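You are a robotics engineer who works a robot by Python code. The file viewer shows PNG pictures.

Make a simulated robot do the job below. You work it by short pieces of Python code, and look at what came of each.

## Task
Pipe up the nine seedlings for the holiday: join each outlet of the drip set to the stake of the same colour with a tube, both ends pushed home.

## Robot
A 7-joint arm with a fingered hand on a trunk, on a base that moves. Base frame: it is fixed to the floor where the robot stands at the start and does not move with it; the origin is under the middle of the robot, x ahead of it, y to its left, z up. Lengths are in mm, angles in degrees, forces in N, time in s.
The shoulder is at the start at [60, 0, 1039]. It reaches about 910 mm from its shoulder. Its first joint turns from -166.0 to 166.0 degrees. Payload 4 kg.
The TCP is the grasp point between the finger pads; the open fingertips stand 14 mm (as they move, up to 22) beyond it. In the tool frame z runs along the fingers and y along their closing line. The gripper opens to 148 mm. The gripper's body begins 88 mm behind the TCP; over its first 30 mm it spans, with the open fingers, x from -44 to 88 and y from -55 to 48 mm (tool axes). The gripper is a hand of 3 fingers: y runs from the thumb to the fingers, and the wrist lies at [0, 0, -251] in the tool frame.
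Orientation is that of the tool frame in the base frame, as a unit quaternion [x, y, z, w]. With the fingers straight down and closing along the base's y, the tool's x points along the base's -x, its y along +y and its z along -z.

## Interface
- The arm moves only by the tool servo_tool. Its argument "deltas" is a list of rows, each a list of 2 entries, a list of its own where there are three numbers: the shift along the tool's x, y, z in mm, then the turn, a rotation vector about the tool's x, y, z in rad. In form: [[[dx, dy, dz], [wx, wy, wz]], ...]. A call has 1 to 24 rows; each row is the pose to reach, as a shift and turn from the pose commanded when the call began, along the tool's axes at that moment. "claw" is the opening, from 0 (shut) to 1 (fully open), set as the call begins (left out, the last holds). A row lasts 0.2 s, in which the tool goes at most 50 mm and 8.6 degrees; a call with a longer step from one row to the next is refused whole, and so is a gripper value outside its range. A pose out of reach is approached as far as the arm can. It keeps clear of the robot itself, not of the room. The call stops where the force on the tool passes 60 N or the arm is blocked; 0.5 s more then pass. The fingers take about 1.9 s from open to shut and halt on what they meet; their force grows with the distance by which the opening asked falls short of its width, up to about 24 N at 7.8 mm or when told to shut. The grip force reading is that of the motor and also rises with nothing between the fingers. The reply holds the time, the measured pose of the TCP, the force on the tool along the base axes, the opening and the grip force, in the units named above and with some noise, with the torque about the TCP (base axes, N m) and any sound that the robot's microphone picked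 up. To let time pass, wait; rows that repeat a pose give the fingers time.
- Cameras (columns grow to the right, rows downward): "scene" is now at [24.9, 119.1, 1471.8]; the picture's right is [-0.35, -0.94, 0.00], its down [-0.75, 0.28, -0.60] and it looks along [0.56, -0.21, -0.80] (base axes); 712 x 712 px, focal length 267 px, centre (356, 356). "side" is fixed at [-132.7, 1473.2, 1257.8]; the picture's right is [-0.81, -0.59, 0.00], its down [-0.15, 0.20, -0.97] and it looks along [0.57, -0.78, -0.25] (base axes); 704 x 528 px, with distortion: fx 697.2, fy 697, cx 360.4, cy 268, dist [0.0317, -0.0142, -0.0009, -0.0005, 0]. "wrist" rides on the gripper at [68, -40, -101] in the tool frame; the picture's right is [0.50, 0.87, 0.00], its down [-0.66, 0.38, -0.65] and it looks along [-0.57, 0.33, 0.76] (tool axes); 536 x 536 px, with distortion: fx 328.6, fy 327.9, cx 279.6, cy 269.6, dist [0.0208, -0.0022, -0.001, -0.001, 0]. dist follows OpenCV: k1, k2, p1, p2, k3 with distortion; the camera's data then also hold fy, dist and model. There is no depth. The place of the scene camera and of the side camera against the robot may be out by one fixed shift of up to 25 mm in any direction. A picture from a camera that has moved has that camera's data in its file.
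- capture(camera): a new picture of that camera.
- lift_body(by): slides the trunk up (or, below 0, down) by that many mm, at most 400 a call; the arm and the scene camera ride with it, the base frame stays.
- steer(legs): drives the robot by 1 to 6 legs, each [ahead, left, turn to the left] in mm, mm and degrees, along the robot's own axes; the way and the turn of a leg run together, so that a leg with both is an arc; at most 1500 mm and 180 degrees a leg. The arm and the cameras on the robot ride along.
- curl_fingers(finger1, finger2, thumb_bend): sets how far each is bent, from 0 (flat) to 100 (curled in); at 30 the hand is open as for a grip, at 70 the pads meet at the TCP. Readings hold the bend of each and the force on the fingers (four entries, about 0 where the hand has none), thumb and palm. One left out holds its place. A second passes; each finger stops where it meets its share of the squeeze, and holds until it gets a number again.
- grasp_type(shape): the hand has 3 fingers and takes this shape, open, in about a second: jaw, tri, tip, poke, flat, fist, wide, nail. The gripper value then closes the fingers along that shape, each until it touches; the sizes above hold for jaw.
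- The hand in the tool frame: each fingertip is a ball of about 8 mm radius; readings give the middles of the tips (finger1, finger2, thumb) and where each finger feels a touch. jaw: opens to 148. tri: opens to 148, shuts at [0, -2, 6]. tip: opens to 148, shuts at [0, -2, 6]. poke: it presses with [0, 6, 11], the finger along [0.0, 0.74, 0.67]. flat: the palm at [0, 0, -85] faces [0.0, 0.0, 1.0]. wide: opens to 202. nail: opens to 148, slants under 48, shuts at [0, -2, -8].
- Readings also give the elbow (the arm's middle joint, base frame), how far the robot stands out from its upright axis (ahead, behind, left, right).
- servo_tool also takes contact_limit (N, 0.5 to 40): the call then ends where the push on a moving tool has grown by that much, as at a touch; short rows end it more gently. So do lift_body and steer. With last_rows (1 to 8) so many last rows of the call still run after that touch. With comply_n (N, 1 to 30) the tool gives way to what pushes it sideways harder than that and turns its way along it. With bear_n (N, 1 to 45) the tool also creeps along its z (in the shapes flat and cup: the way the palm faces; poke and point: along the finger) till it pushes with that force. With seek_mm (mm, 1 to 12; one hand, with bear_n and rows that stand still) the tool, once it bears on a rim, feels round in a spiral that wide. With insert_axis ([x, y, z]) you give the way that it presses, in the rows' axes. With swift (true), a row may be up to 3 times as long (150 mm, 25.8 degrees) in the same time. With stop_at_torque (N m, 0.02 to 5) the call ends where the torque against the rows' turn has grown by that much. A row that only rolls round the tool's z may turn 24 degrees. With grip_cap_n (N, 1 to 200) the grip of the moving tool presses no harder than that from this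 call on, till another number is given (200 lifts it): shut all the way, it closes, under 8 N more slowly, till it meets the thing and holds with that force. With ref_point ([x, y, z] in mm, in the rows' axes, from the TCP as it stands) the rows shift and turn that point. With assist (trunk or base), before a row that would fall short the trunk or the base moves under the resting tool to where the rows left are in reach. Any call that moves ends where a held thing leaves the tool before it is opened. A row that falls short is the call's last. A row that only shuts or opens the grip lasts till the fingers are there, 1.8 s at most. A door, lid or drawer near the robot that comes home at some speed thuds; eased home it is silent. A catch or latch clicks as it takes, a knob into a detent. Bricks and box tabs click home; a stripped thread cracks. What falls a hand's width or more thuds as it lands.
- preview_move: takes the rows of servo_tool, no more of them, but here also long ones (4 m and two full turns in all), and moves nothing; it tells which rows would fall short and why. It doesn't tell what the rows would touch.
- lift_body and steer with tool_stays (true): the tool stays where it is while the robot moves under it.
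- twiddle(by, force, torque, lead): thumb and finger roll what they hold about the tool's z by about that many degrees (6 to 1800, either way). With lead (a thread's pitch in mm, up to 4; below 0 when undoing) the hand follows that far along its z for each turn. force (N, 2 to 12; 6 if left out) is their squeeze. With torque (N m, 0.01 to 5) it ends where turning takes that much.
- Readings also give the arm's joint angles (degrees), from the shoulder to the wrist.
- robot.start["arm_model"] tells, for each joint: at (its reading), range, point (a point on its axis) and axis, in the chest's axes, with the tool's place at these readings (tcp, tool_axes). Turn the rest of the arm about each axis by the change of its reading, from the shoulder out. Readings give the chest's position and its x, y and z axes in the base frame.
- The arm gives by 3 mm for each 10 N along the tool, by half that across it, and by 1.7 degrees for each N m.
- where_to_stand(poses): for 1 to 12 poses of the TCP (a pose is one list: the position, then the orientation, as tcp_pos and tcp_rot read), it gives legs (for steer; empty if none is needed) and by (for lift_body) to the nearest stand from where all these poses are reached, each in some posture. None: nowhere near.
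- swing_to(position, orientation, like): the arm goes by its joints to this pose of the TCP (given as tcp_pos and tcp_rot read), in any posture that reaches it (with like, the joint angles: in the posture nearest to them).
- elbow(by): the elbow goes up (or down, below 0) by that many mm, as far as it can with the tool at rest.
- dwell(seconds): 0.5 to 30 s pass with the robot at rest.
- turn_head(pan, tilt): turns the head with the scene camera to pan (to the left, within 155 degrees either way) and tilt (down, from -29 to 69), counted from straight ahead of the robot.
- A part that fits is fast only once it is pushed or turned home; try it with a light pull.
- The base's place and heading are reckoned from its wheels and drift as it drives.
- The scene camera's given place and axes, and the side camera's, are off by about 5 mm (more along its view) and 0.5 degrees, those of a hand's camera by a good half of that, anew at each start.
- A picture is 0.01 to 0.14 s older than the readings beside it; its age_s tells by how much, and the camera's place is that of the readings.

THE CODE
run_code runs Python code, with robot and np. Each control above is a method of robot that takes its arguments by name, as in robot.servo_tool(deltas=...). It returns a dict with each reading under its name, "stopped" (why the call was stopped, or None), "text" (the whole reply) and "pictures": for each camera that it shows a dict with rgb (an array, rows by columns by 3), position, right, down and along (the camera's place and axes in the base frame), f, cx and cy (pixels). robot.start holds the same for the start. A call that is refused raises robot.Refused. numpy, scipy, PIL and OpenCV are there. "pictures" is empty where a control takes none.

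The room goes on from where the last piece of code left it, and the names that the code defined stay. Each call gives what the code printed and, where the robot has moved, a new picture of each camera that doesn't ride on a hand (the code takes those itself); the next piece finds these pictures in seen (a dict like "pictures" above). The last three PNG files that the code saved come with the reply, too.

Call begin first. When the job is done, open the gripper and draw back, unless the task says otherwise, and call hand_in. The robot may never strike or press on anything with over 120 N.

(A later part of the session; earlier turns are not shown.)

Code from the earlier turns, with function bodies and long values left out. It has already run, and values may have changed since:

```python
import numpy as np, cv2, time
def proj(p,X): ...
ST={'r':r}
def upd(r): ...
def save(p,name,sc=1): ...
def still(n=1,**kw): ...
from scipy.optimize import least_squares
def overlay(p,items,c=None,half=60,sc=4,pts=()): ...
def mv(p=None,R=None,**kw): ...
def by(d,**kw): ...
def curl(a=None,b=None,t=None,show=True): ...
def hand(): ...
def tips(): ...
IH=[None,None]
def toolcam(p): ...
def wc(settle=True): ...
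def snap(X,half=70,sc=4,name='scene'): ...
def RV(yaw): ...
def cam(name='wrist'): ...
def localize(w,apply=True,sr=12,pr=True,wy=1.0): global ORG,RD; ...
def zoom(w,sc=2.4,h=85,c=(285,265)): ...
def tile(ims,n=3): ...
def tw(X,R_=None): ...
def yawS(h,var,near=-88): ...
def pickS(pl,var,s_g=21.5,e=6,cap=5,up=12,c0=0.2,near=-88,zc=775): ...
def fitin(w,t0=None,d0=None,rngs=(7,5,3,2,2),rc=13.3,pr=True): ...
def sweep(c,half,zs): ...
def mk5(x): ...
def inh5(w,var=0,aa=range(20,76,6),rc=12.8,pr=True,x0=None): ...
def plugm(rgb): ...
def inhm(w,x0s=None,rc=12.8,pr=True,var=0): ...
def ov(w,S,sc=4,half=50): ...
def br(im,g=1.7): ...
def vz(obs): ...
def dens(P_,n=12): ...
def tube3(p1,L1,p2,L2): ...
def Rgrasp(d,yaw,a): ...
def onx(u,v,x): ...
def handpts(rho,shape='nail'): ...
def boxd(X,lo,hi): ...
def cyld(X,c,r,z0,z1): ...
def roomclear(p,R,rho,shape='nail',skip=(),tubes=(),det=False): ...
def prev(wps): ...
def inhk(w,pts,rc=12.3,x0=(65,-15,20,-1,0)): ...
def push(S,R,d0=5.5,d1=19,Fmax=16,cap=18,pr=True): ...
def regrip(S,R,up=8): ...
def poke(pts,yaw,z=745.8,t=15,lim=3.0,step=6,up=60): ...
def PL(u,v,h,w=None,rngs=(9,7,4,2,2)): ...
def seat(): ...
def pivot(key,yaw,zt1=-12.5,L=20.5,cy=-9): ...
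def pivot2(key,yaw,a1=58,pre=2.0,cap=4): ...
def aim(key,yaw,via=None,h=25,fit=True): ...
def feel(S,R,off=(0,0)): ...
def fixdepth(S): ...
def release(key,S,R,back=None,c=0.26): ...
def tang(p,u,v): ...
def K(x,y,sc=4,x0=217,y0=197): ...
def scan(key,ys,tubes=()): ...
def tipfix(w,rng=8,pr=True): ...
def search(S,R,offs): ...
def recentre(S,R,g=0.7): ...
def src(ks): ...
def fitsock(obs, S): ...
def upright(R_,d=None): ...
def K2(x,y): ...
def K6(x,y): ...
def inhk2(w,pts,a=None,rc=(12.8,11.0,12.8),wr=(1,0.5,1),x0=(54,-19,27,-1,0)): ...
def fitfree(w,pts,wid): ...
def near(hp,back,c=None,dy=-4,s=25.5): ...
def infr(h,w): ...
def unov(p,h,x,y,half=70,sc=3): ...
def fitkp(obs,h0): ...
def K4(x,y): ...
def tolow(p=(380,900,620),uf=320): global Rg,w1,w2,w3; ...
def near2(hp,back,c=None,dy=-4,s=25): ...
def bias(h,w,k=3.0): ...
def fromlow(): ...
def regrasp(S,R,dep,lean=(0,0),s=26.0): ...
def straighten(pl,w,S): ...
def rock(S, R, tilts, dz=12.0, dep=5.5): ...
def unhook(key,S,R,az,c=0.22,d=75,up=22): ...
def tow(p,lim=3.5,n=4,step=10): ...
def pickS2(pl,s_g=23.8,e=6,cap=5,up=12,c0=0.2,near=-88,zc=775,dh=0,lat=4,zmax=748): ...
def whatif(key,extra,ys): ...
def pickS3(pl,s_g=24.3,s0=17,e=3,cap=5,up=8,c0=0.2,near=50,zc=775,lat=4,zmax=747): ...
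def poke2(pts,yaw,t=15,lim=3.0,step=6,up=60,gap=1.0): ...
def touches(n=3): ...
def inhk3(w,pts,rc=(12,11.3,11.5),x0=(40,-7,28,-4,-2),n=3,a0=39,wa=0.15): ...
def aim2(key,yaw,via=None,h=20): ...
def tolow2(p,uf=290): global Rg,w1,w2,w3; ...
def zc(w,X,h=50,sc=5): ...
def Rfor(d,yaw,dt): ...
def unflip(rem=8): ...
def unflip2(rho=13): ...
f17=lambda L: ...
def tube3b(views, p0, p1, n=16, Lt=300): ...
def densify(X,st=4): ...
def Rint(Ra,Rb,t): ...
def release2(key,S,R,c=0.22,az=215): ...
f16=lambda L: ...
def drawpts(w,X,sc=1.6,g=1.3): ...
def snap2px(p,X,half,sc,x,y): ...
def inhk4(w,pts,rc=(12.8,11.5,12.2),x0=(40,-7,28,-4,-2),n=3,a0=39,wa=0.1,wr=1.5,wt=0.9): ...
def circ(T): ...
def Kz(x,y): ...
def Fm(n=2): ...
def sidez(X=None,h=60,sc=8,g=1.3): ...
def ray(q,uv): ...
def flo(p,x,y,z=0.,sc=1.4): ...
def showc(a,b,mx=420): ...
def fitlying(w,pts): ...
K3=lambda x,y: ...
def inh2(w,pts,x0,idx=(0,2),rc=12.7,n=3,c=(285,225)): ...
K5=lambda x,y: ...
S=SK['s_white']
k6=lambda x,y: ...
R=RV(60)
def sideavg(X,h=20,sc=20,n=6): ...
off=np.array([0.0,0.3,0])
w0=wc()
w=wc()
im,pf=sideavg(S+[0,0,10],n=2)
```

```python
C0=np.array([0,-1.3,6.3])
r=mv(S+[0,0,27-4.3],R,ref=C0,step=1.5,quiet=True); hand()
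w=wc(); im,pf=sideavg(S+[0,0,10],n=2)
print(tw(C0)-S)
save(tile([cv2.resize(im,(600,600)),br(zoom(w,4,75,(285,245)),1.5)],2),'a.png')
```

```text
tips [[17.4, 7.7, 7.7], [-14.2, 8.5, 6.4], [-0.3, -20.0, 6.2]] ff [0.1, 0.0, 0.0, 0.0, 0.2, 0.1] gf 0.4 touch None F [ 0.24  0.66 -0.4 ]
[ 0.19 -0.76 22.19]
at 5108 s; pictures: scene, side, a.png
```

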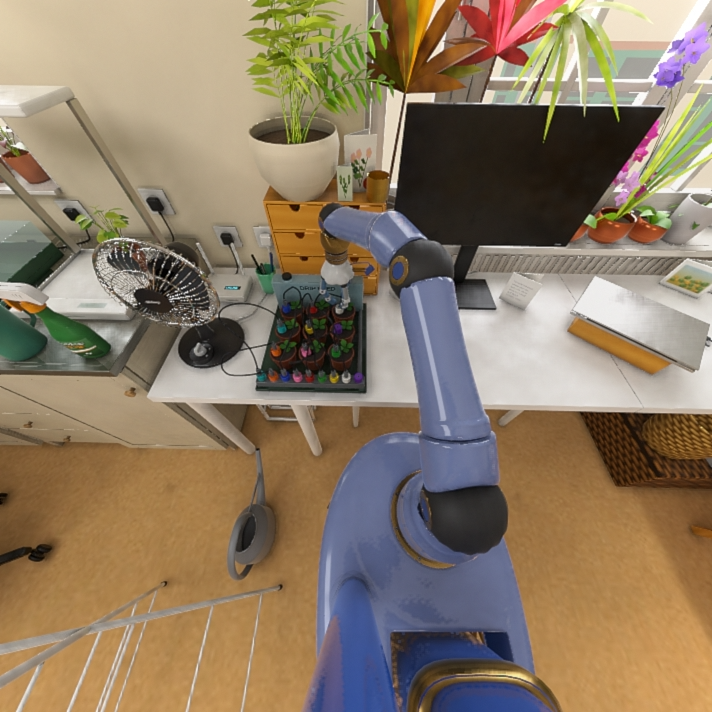

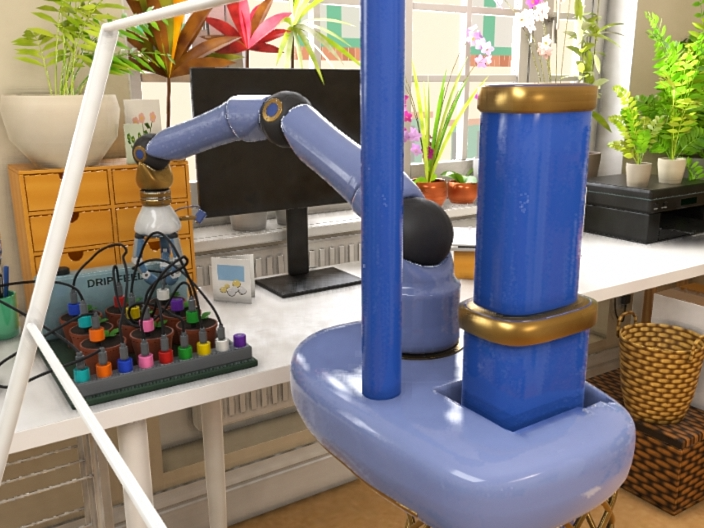

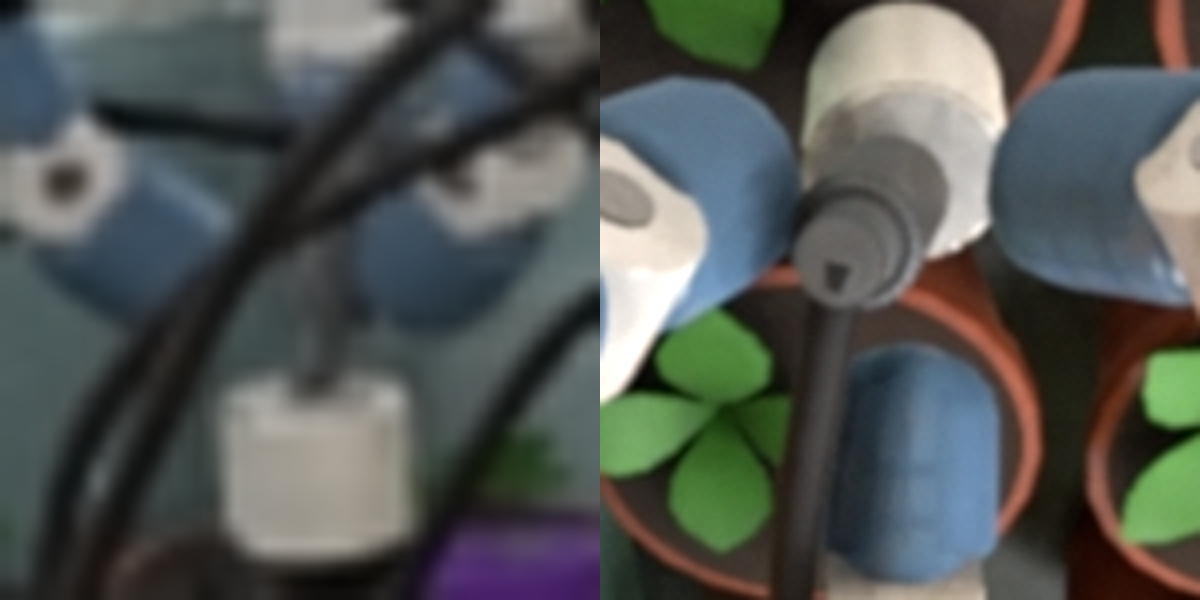

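```python
def leanfit(w,pts,dep=4.3,c=(285,245)):
    q=toolcam(w); p_,R_=w['tcp']; t_=R_.T@(S-[0,0,dep]-p_)
    def d_(x): v=np.r_[x,1.]; return v/np.linalg.norm(v)
    so=least_squares(lambda x:np.concatenate([proj(q,t_-s_*d_(x))-np.array(uv) for s_,uv in pts]),[0,0])
    d=d_(so.x); print('tip',t_,'d',d,'res',so.fun.round(1),'at tips level',t_-d*(t_[2]-6.3)/d[2])
    return t_,d
t_,d_=leanfit(w,[(32.3,K4((258,240)) if False else np.array([210,170])+(np.array([260,240])+.5)/4-.5),(38.6,np.array([210,170])+(np.array([243,252])+.5)/4-.5)])
save(br(overlay(toolcam(w),[[t_,d_]],c=(285,245),half=75,sc=5),1.5),'a.png')
```

```text
tip [-0.57 -0.76 33.39] d [-0.19  0.26  0.95] res [-0.9 -1.1  0.7  0.9] at tips level [ 4.94 -8.21  6.3 ]
at 5108 s; pictures: a.png
```

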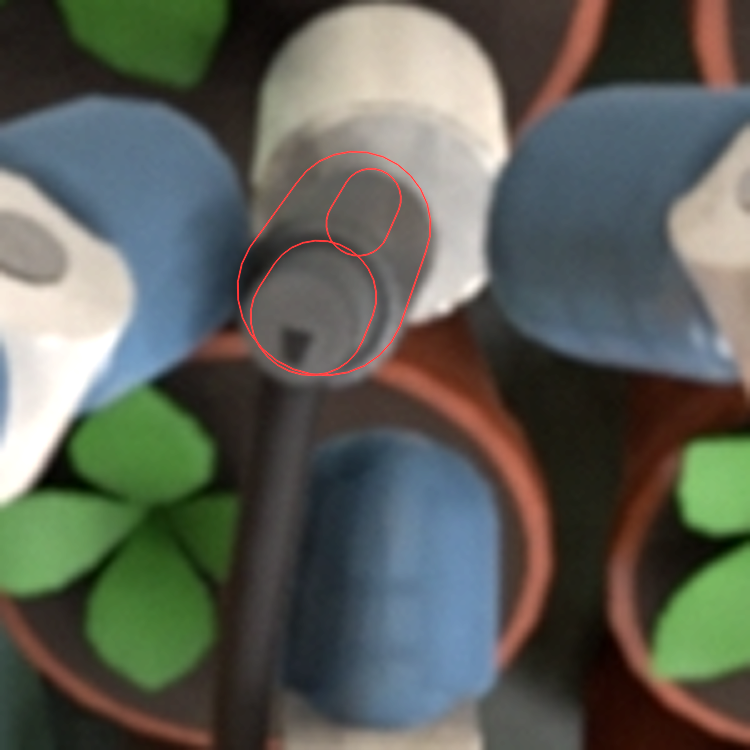

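```python
curl(b=60)
w=wc(); im,pf=sideavg(S+[0,0,10],n=2); hand()
save(tile([cv2.resize(im,(600,600)),br(zoom(w,4,75,(285,245)),1.5)],2),'a.png')
```

```text
tips [[17.4, 7.7, 7.7], [-20.4, 12.6, 5.9], [-0.3, -20.0, 6.2]] ff [0.0, 0.0, 0.0, 0.0, 0.1, 0.0] gf 0.4 touch None F [ 0.04 -0.09 -1.8 ]
  tips [[17.4, 7.7, 7.7], [-21.9, 13.4, 6.1], [-0.3, -20.0, 6.2]] ff [0.1, 0.0, 0.0, 0.0, 0.0, 0.1] gf 0.1 touch None F [-0.94  0.11 -0.2 ]
at 5110 s; pictures: scene, side, a.png
```

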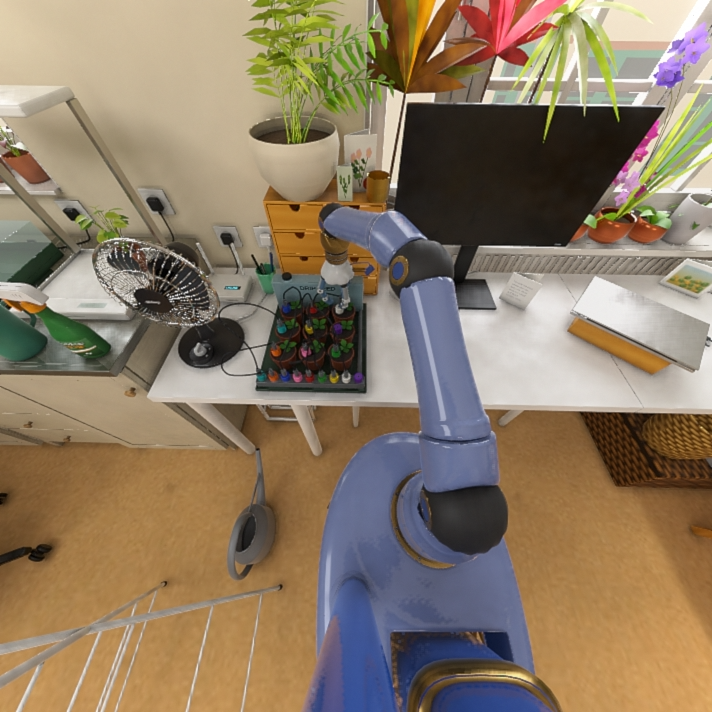

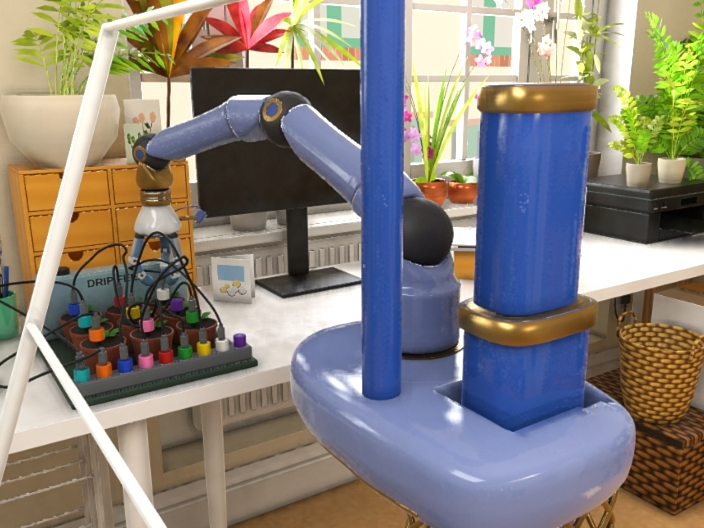

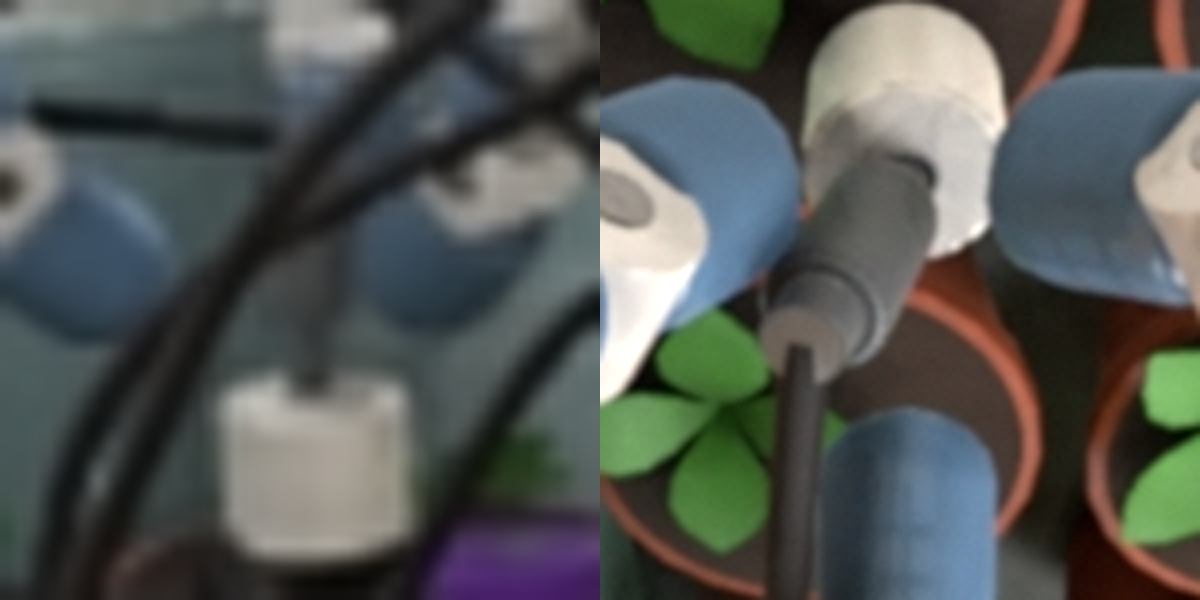

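```python
k7=lambda x,y:np.array([210,170])+(np.array([x,y])+.5)/4-.5
leanfit(w,[(32.3,k7(218,310)),(38.6,k7(200,340))])
curl(a=67,t=66.5); w1=wc()
curl(b=66); w2=wc(); hand()
save(tile([br(zoom(w1,4,75,(285,245)),1.5),br(zoom(w2,4,75,(285,245)),1.5)],2),'a.png')
```

```text
tip [-0.65 -0.7  33.42] d [0.08 0.24 0.97] res [ 0.1 -0.8 -0.1  0.7] at tips level [-2.76 -7.42  6.3 ]
  tips [[12.4, 7.7, 6.3], [-22.7, 14.4, 5.7], [-0.3, -14.8, 6.3]] ff [0.0, 0.1, 0.0, 0.0, 0.2, 0.0] gf 0.3 touch [None, None, [-0.2, -8.6, 5.3]] F [-0.05 -0.36 -0.1 ]
  tips [[12.2, 5.6, 5.7], [-16.3, 8.7, 5.3], [0.7, -15.9, 6.1]] ff [0.4, 0.6, 0.0, 0.0, 0.3, 0.0] gf 0.7 touch [[5.3, 2.8, 5.9], [-7.7, 5.0, 7.3], None] F [-0.07 -0.8  -0.5 ]
  tips [[11.5, 7.0, 6.0], [-14.4, 7.8, 6.0], [-0.5, -14.8, 6.2]] ff [0.1, 0.1, 0.0, 0.0, 0.2, 0.0] gf 0.4 touch None F [ 0.31  0.04 -0.5 ]
at 5114 s; pictures: scene, side, a.png
```

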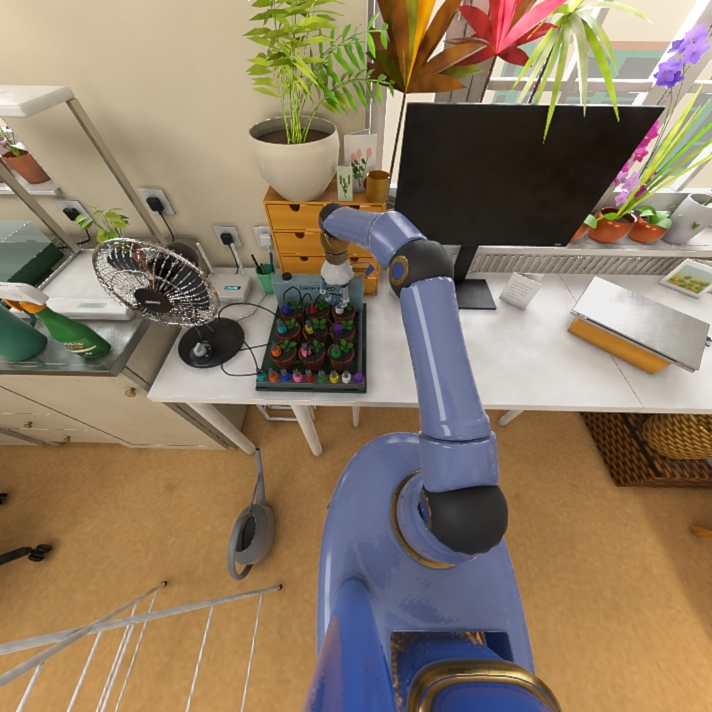

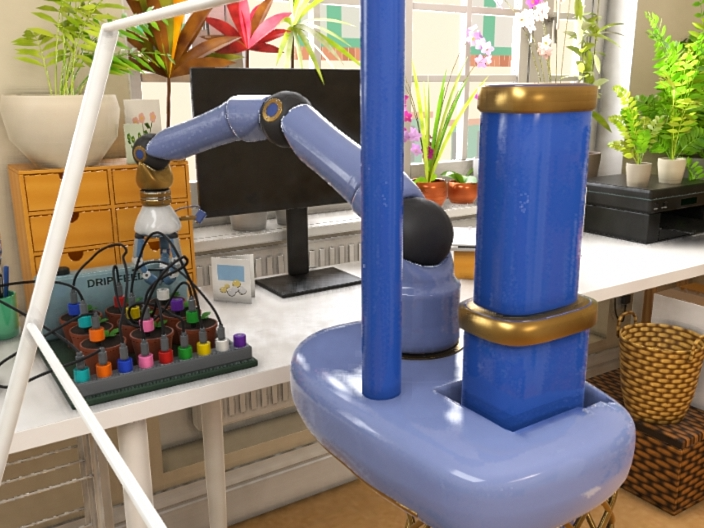

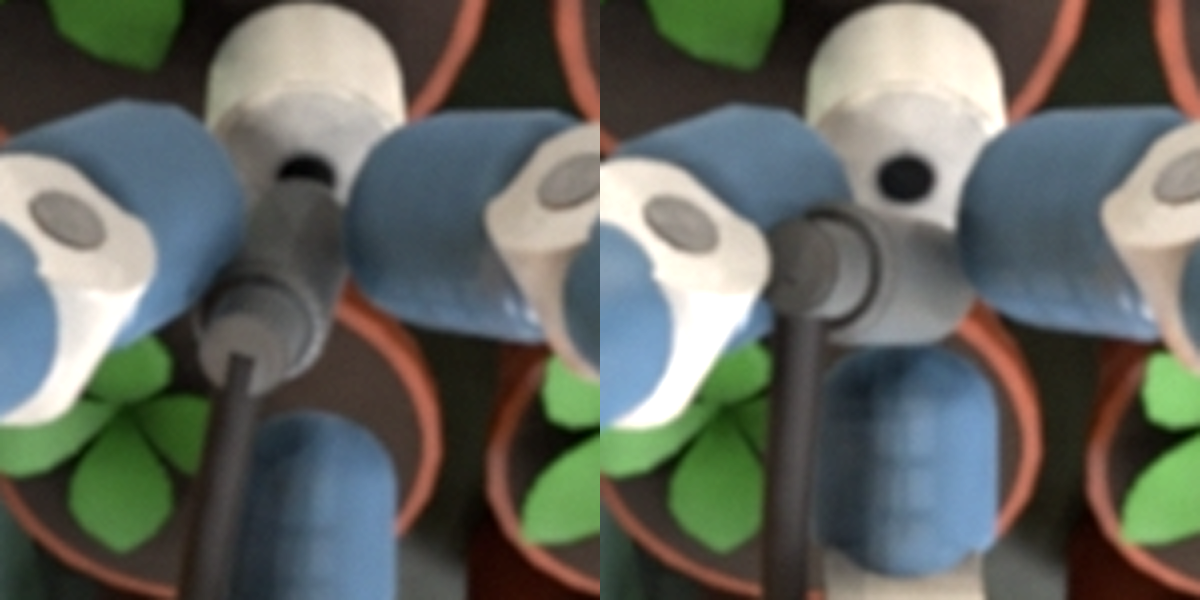

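```python
im0,pf=sideavg(S+[0,0,20],h=30,sc=10,n=2)
still(6,claw=0,grip_cap_n=4); hand()
w=wc(); hand(); im,pf=sideavg(S+[0,0,20],h=30,sc=10,n=2)
save(tile([br(im0,1.3),br(im,1.3),br(zoom(w,4,75,(285,245)),1.5)],3),'a.png')
```

```text
tips [[10.3, 6.9, 7.7], [-9.7, 5.8, 6.5], [-0.2, -10.9, 6.9]] ff [5.3, 5.1, 0.0, 0.1, 5.0, 0.0] gf 3.6 touch [[6.4, 1.9, 7.4], [-6.1, 2.5, 6.0], [0.6, -8.8, 5.6]] F [-0.26  0.32 -0.7 ]
  tips [[10.3, 6.9, 7.7], [-9.7, 5.8, 6.5], [-0.2, -10.9, 6.9]] ff [5.3, 5.2, 0.0, 0.0, 4.9, 0.1] gf 4.0 touch [[5.6, 2.5, 7.1], [-5.7, 3.6, 5.9], [1.3, -9.6, 5.1]] F [-0.59 -0.16 -0.4 ]
at 5116 s; pictures: scene, side, a.png
```

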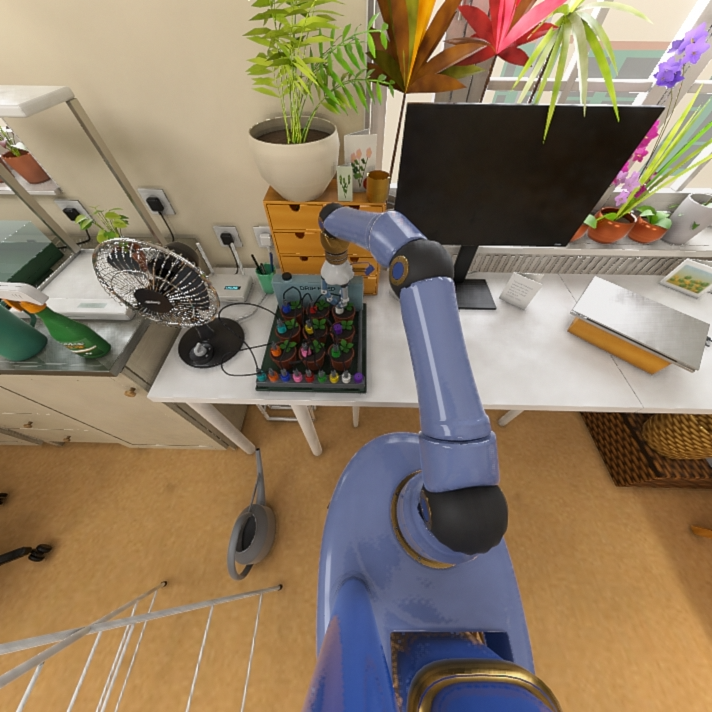

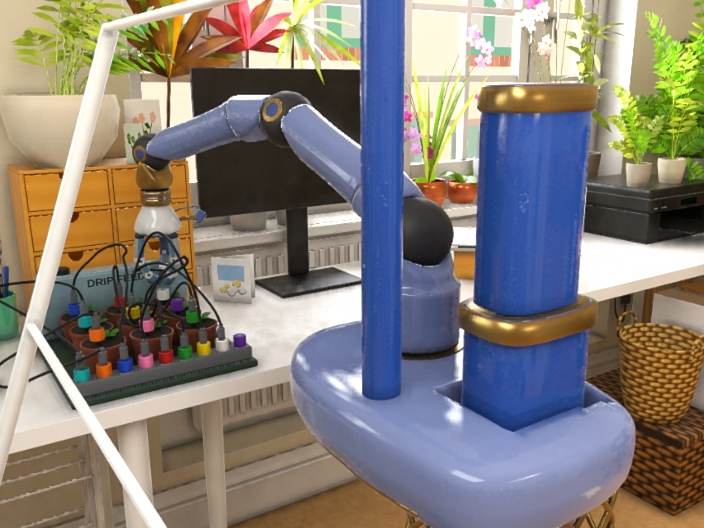

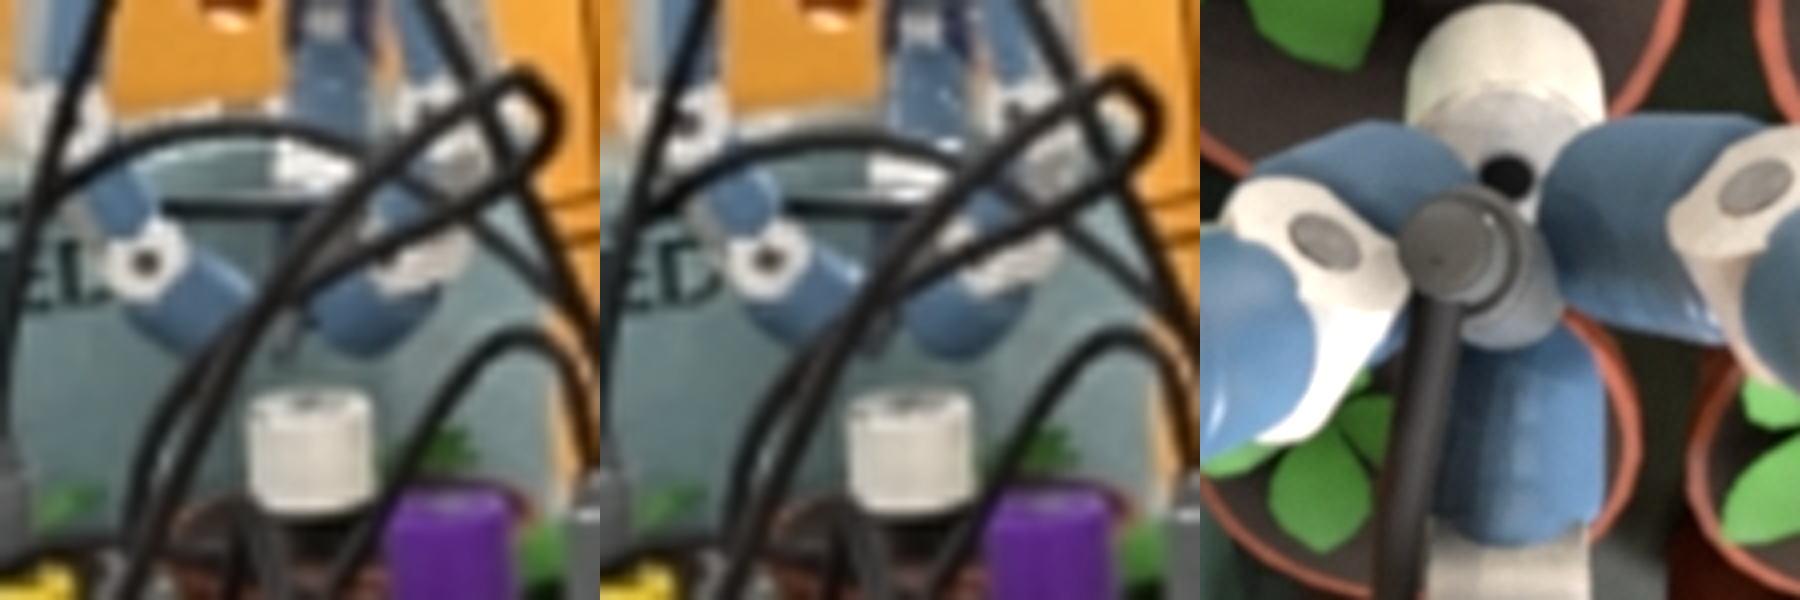

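```python
ps=cam('side'); q=toolcam(w); p_,R_=w['tcp']
hs=proj(ps,S)
def fit2(w,pts,spts,x0):
    q=toolcam(w); p_,R_=w['tcp']
    def mk_(x): v=np.r_[x[3:],1.]; return x[:3],v/np.linalg.norm(v)
    def f_(x):
        t_,d_=mk_(x)
        return np.r_[np.concatenate([proj(q,t_-s_*d_)-np.array(uv) for s_,uv in pts]),np.concatenate([2*(proj(ps,p_+R_@(t_-s_*d_))-hs-np.array(uv)) for s_,uv in spts])]
    so=least_squares(f_,np.array(x0,float)); t_,d_=mk_(so.x); T=tips(); X=T-t_
    print('tip',t_,'d',d_,'tilt',np.degrees(np.arccos(d_[2])),'res',so.fun.round(1),'s',(-X@d_).round(1),'r',np.linalg.norm(X-np.outer(X@d_,d_),axis=1).round(1))
    return t_,d_
t_,d_=fit2(w,[(38.6,k7(245,248)),(32.3,k7(262,256)),(10.8,k7(305,292))],[(1,((275-303)/10,(345-403)/10))],[-8,6,18,-.6,.6])
save(tile([br(overlay(q,[[t_,d_]],c=(285,245),half=60,sc=7),1.7),br(zoom(w,7,60,(285,245)),1.9)],2),'a.png')
im,pf=sideavg(S+[0,0,20],h=24,sc=18,n=6); save(br(im,1.6),'b.png'); print([pf(p_+R_@(t_-s_*d_))-pf(S) for s_ in (0,10.8,32.3,38.6)],pf(S))
```

```text
tip [-5.55  5.41 15.21] d [-0.49  0.51  0.71] tilt 44.67919606900428 res [ 0.  -0.3 -0.1  0.6  0.2 -0.7 -0.9 -0.5] s [12.3  4.  16.8] r [12.6  8.8  9. ]
[array([ -63.01, -101.8 ]), array([ -10.86, -180.19]), array([  92.11, -335.04]), array([ 122.07, -380.11])] [463.18 613.99]
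at 5116 s; pictures: a.png, b.png
```

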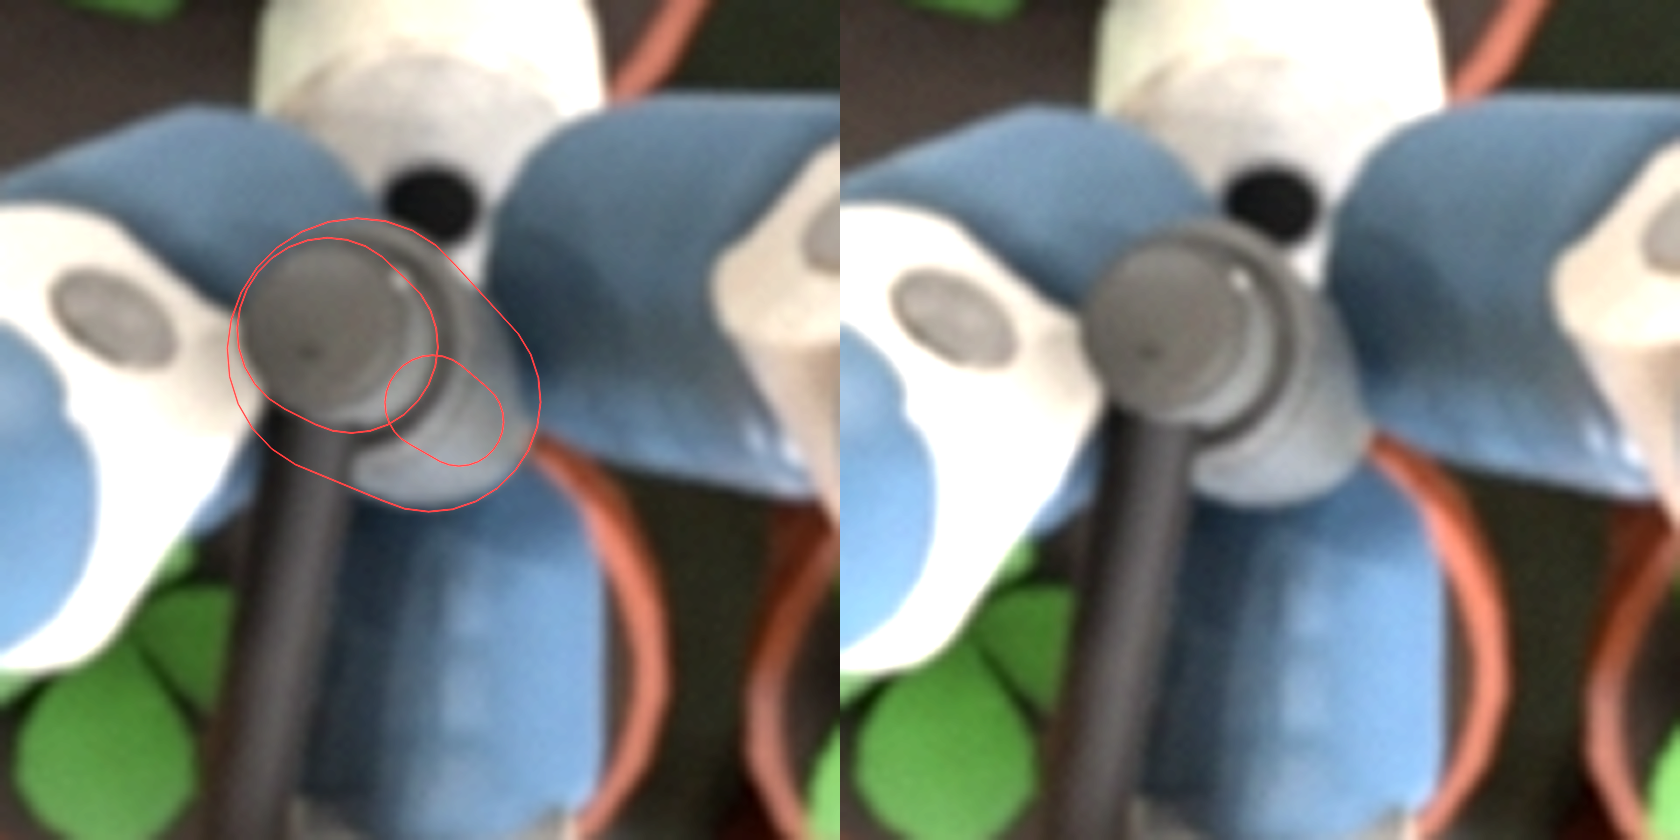

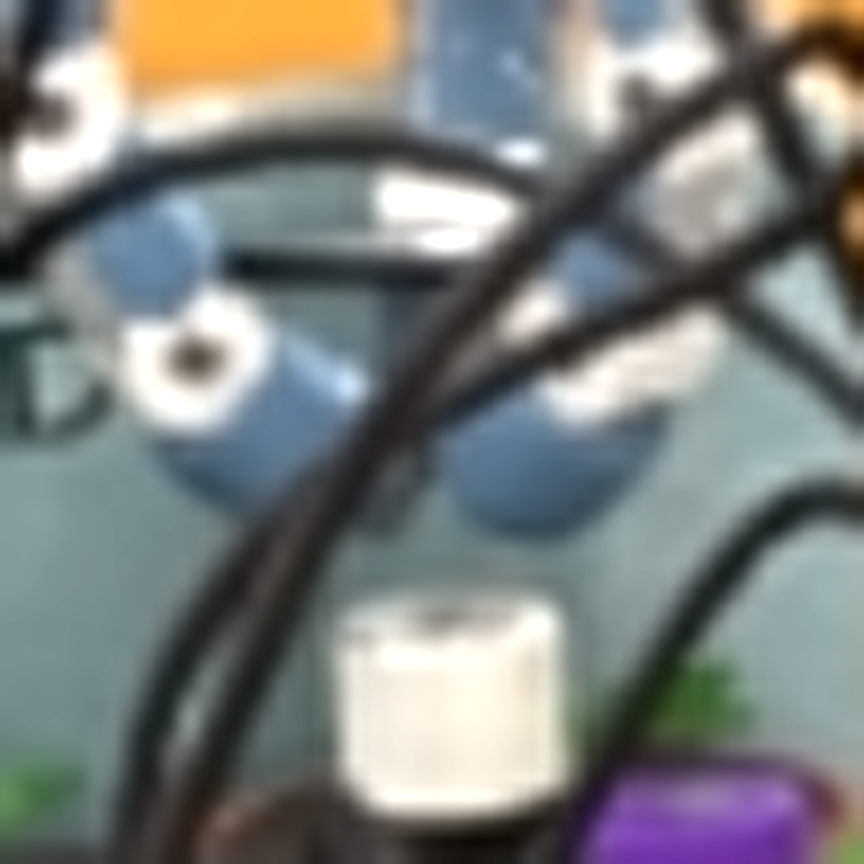

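```python
by([0,0,10],step=3,quiet=True)
print(ST['r']['bend'])
still(1,grip_cap_n=8)
curl(b=65); w1=wc(); hand()
im,pf=sideavg(S+[0,0,20],h=30,sc=10,n=2)
save(tile([br(im,1.3),br(zoom(w1,4,75,(285,245)),1.5)],2),'a.png')
```

```text
[67.0, 67.0, 69.0]
  tips [[7.2, 5.9, 6.2], [-15.6, 10.0, 8.5], [-0.2, -5.2, 4.3]] ff [0.0, 1.6, 0.0, 0.0, 0.1, 0.0] gf 1.3 touch [None, [-10.9, 7.3, 7.1], None] F [-0.3   0.41  0.2 ]
  tips [[7.1, 3.2, 6.2], [-14.4, 9.2, 7.2], [-0.8, -6.2, 3.5]] ff [0.0, 3.3, 0.1, 0.0, 4.7, 0.0] gf 4.3 touch [None, [-10.8, 6.2, 6.6], [1.4, -1.6, 3.8]] F [-0.19 -0.53 -1.2 ]
at 5120 s; pictures: scene, side, a.png
```

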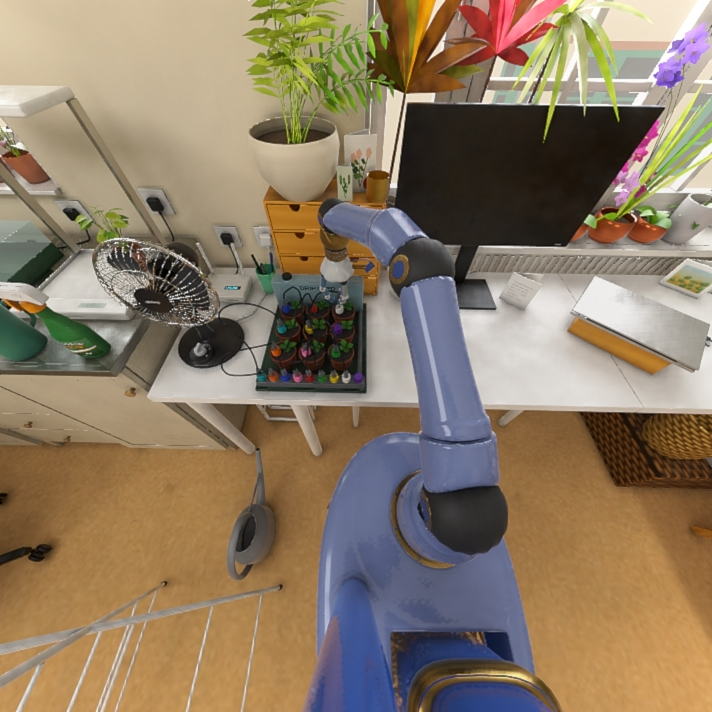

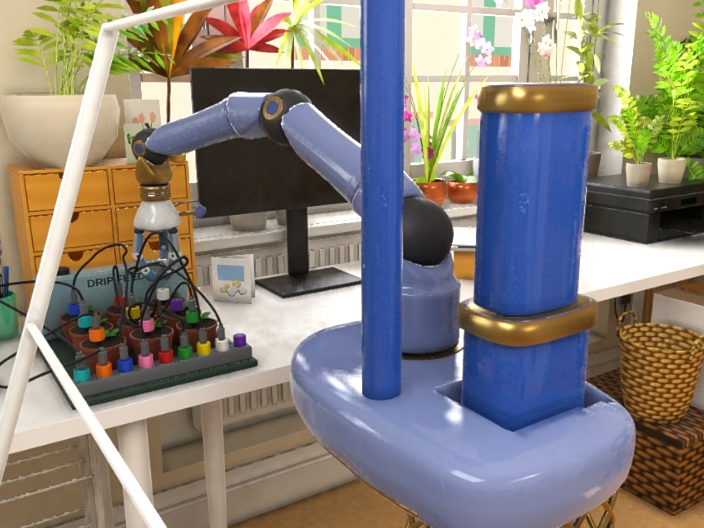

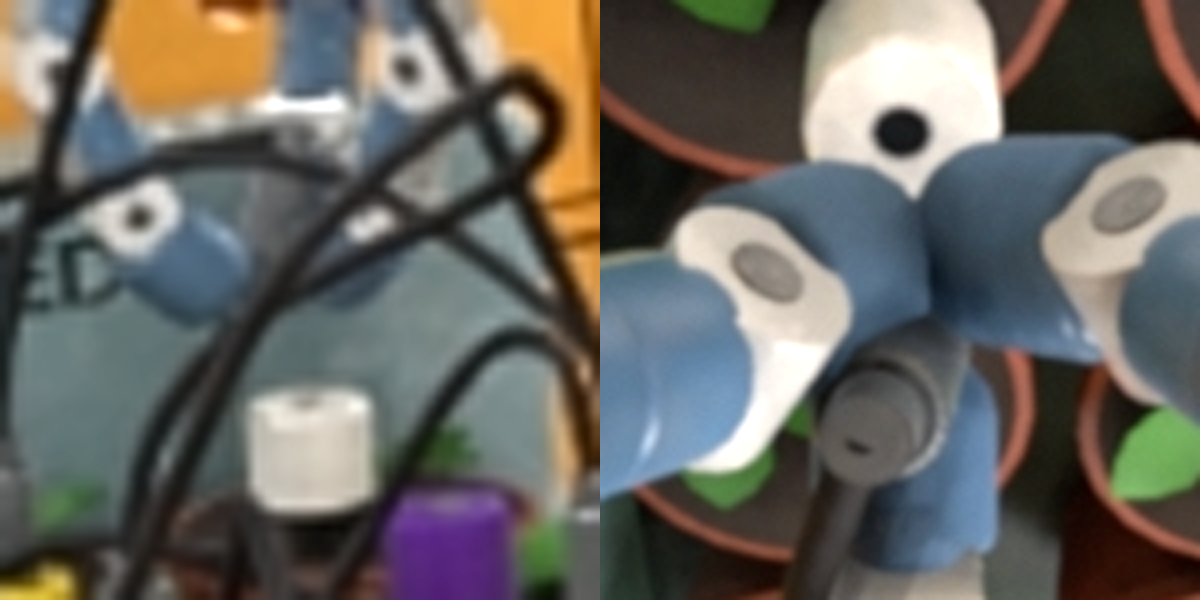

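```python
curl(a=66,t=64); w1=wc(); hand()
im,pf=sideavg(S+[0,0,20],h=30,sc=10,n=2)
save(tile([br(im,1.3),br(zoom(w1,4,75,(285,245)),1.5)],2),'a.png')
```

```text
tips [[13.5, 8.1, 6.5], [-12.4, 8.2, 5.7], [0.4, -16.6, 4.4]] ff [0.0, 0.0, 0.1, 0.0, 0.2, 0.1] gf 0.1 touch None F [ 0.68  0.21 -0.5 ]
  tips [[13.5, 8.1, 6.5], [-15.0, 9.1, 6.6], [0.2, -19.9, 5.7]] ff [0.0, 0.0, 0.0, 0.0, 0.0, 0.0] gf 0.0 touch None F [0.21 0.98 0.2 ]
at 5122 s; pictures: scene, side, a.png
```

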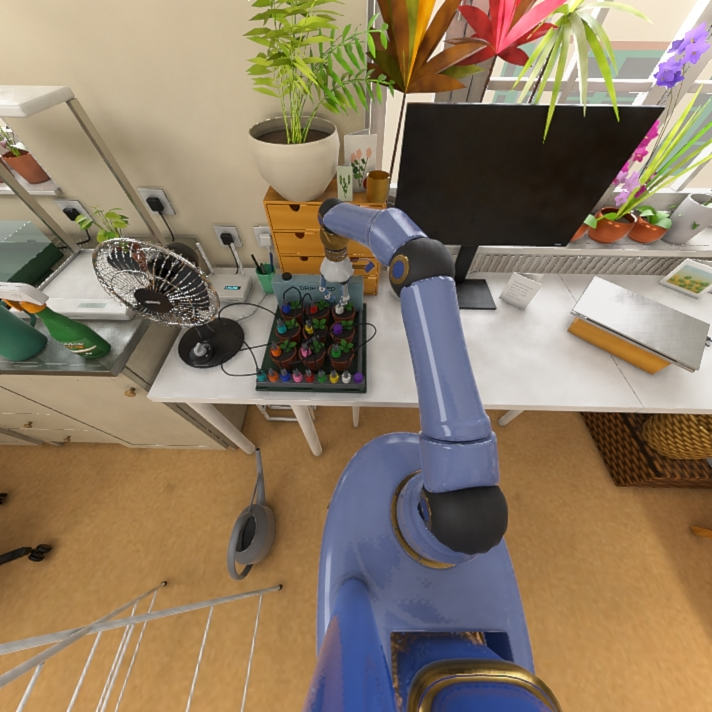

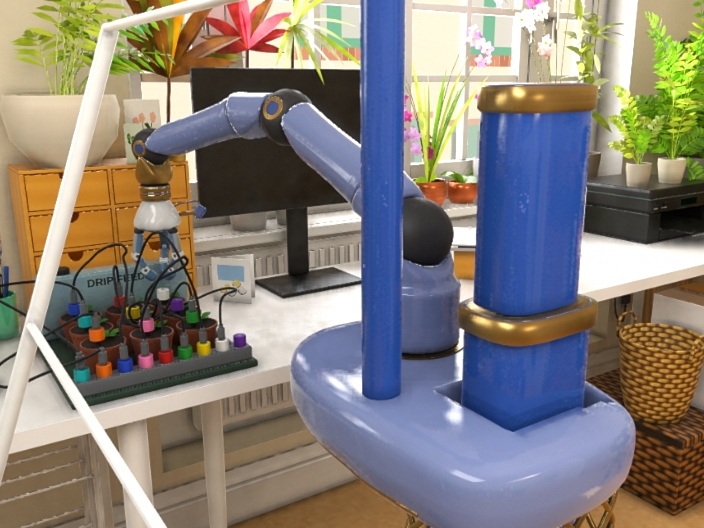

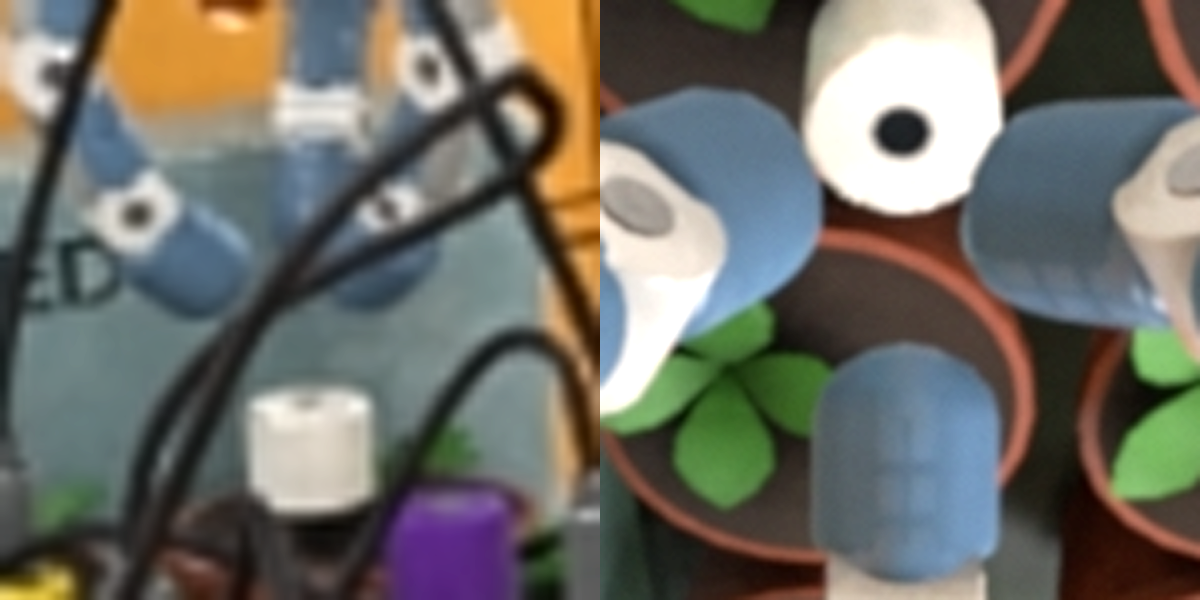

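```python
print(ST['r']['text'][-300:])
upd(robot.dwell(seconds=1.0))
a=br(snap(np.array([620,900,850.]),60,8,'scene'),1.3); b=br(snap(np.array([600,900,850.]),96,5,'side'),1.3)
save(a,'a.png'); save(b,'b.png'); w=wc(False); save(br(w['rgb'],1.4),'c.png',2)
```

```text
6.7, 1193.1]
trunk travel left (down, up): [-463.0, 127.0]
robot x, y, heading: [358.9, 610.1, -23.6]
stands out: [694.0, 339.0, 329.0, 278.0]
chest position: [357.7, 612.4, 1027.7]
chest axes: [[0.9168, -0.3994, -0.0001], [0.3994, 0.9168, -0.0001], [0.0002, 0.0001, 1.0]]
head pan, tilt: [0.0, 55.0]
at 5123 s; pictures: scene, side, a.png, b.png, c.png
```

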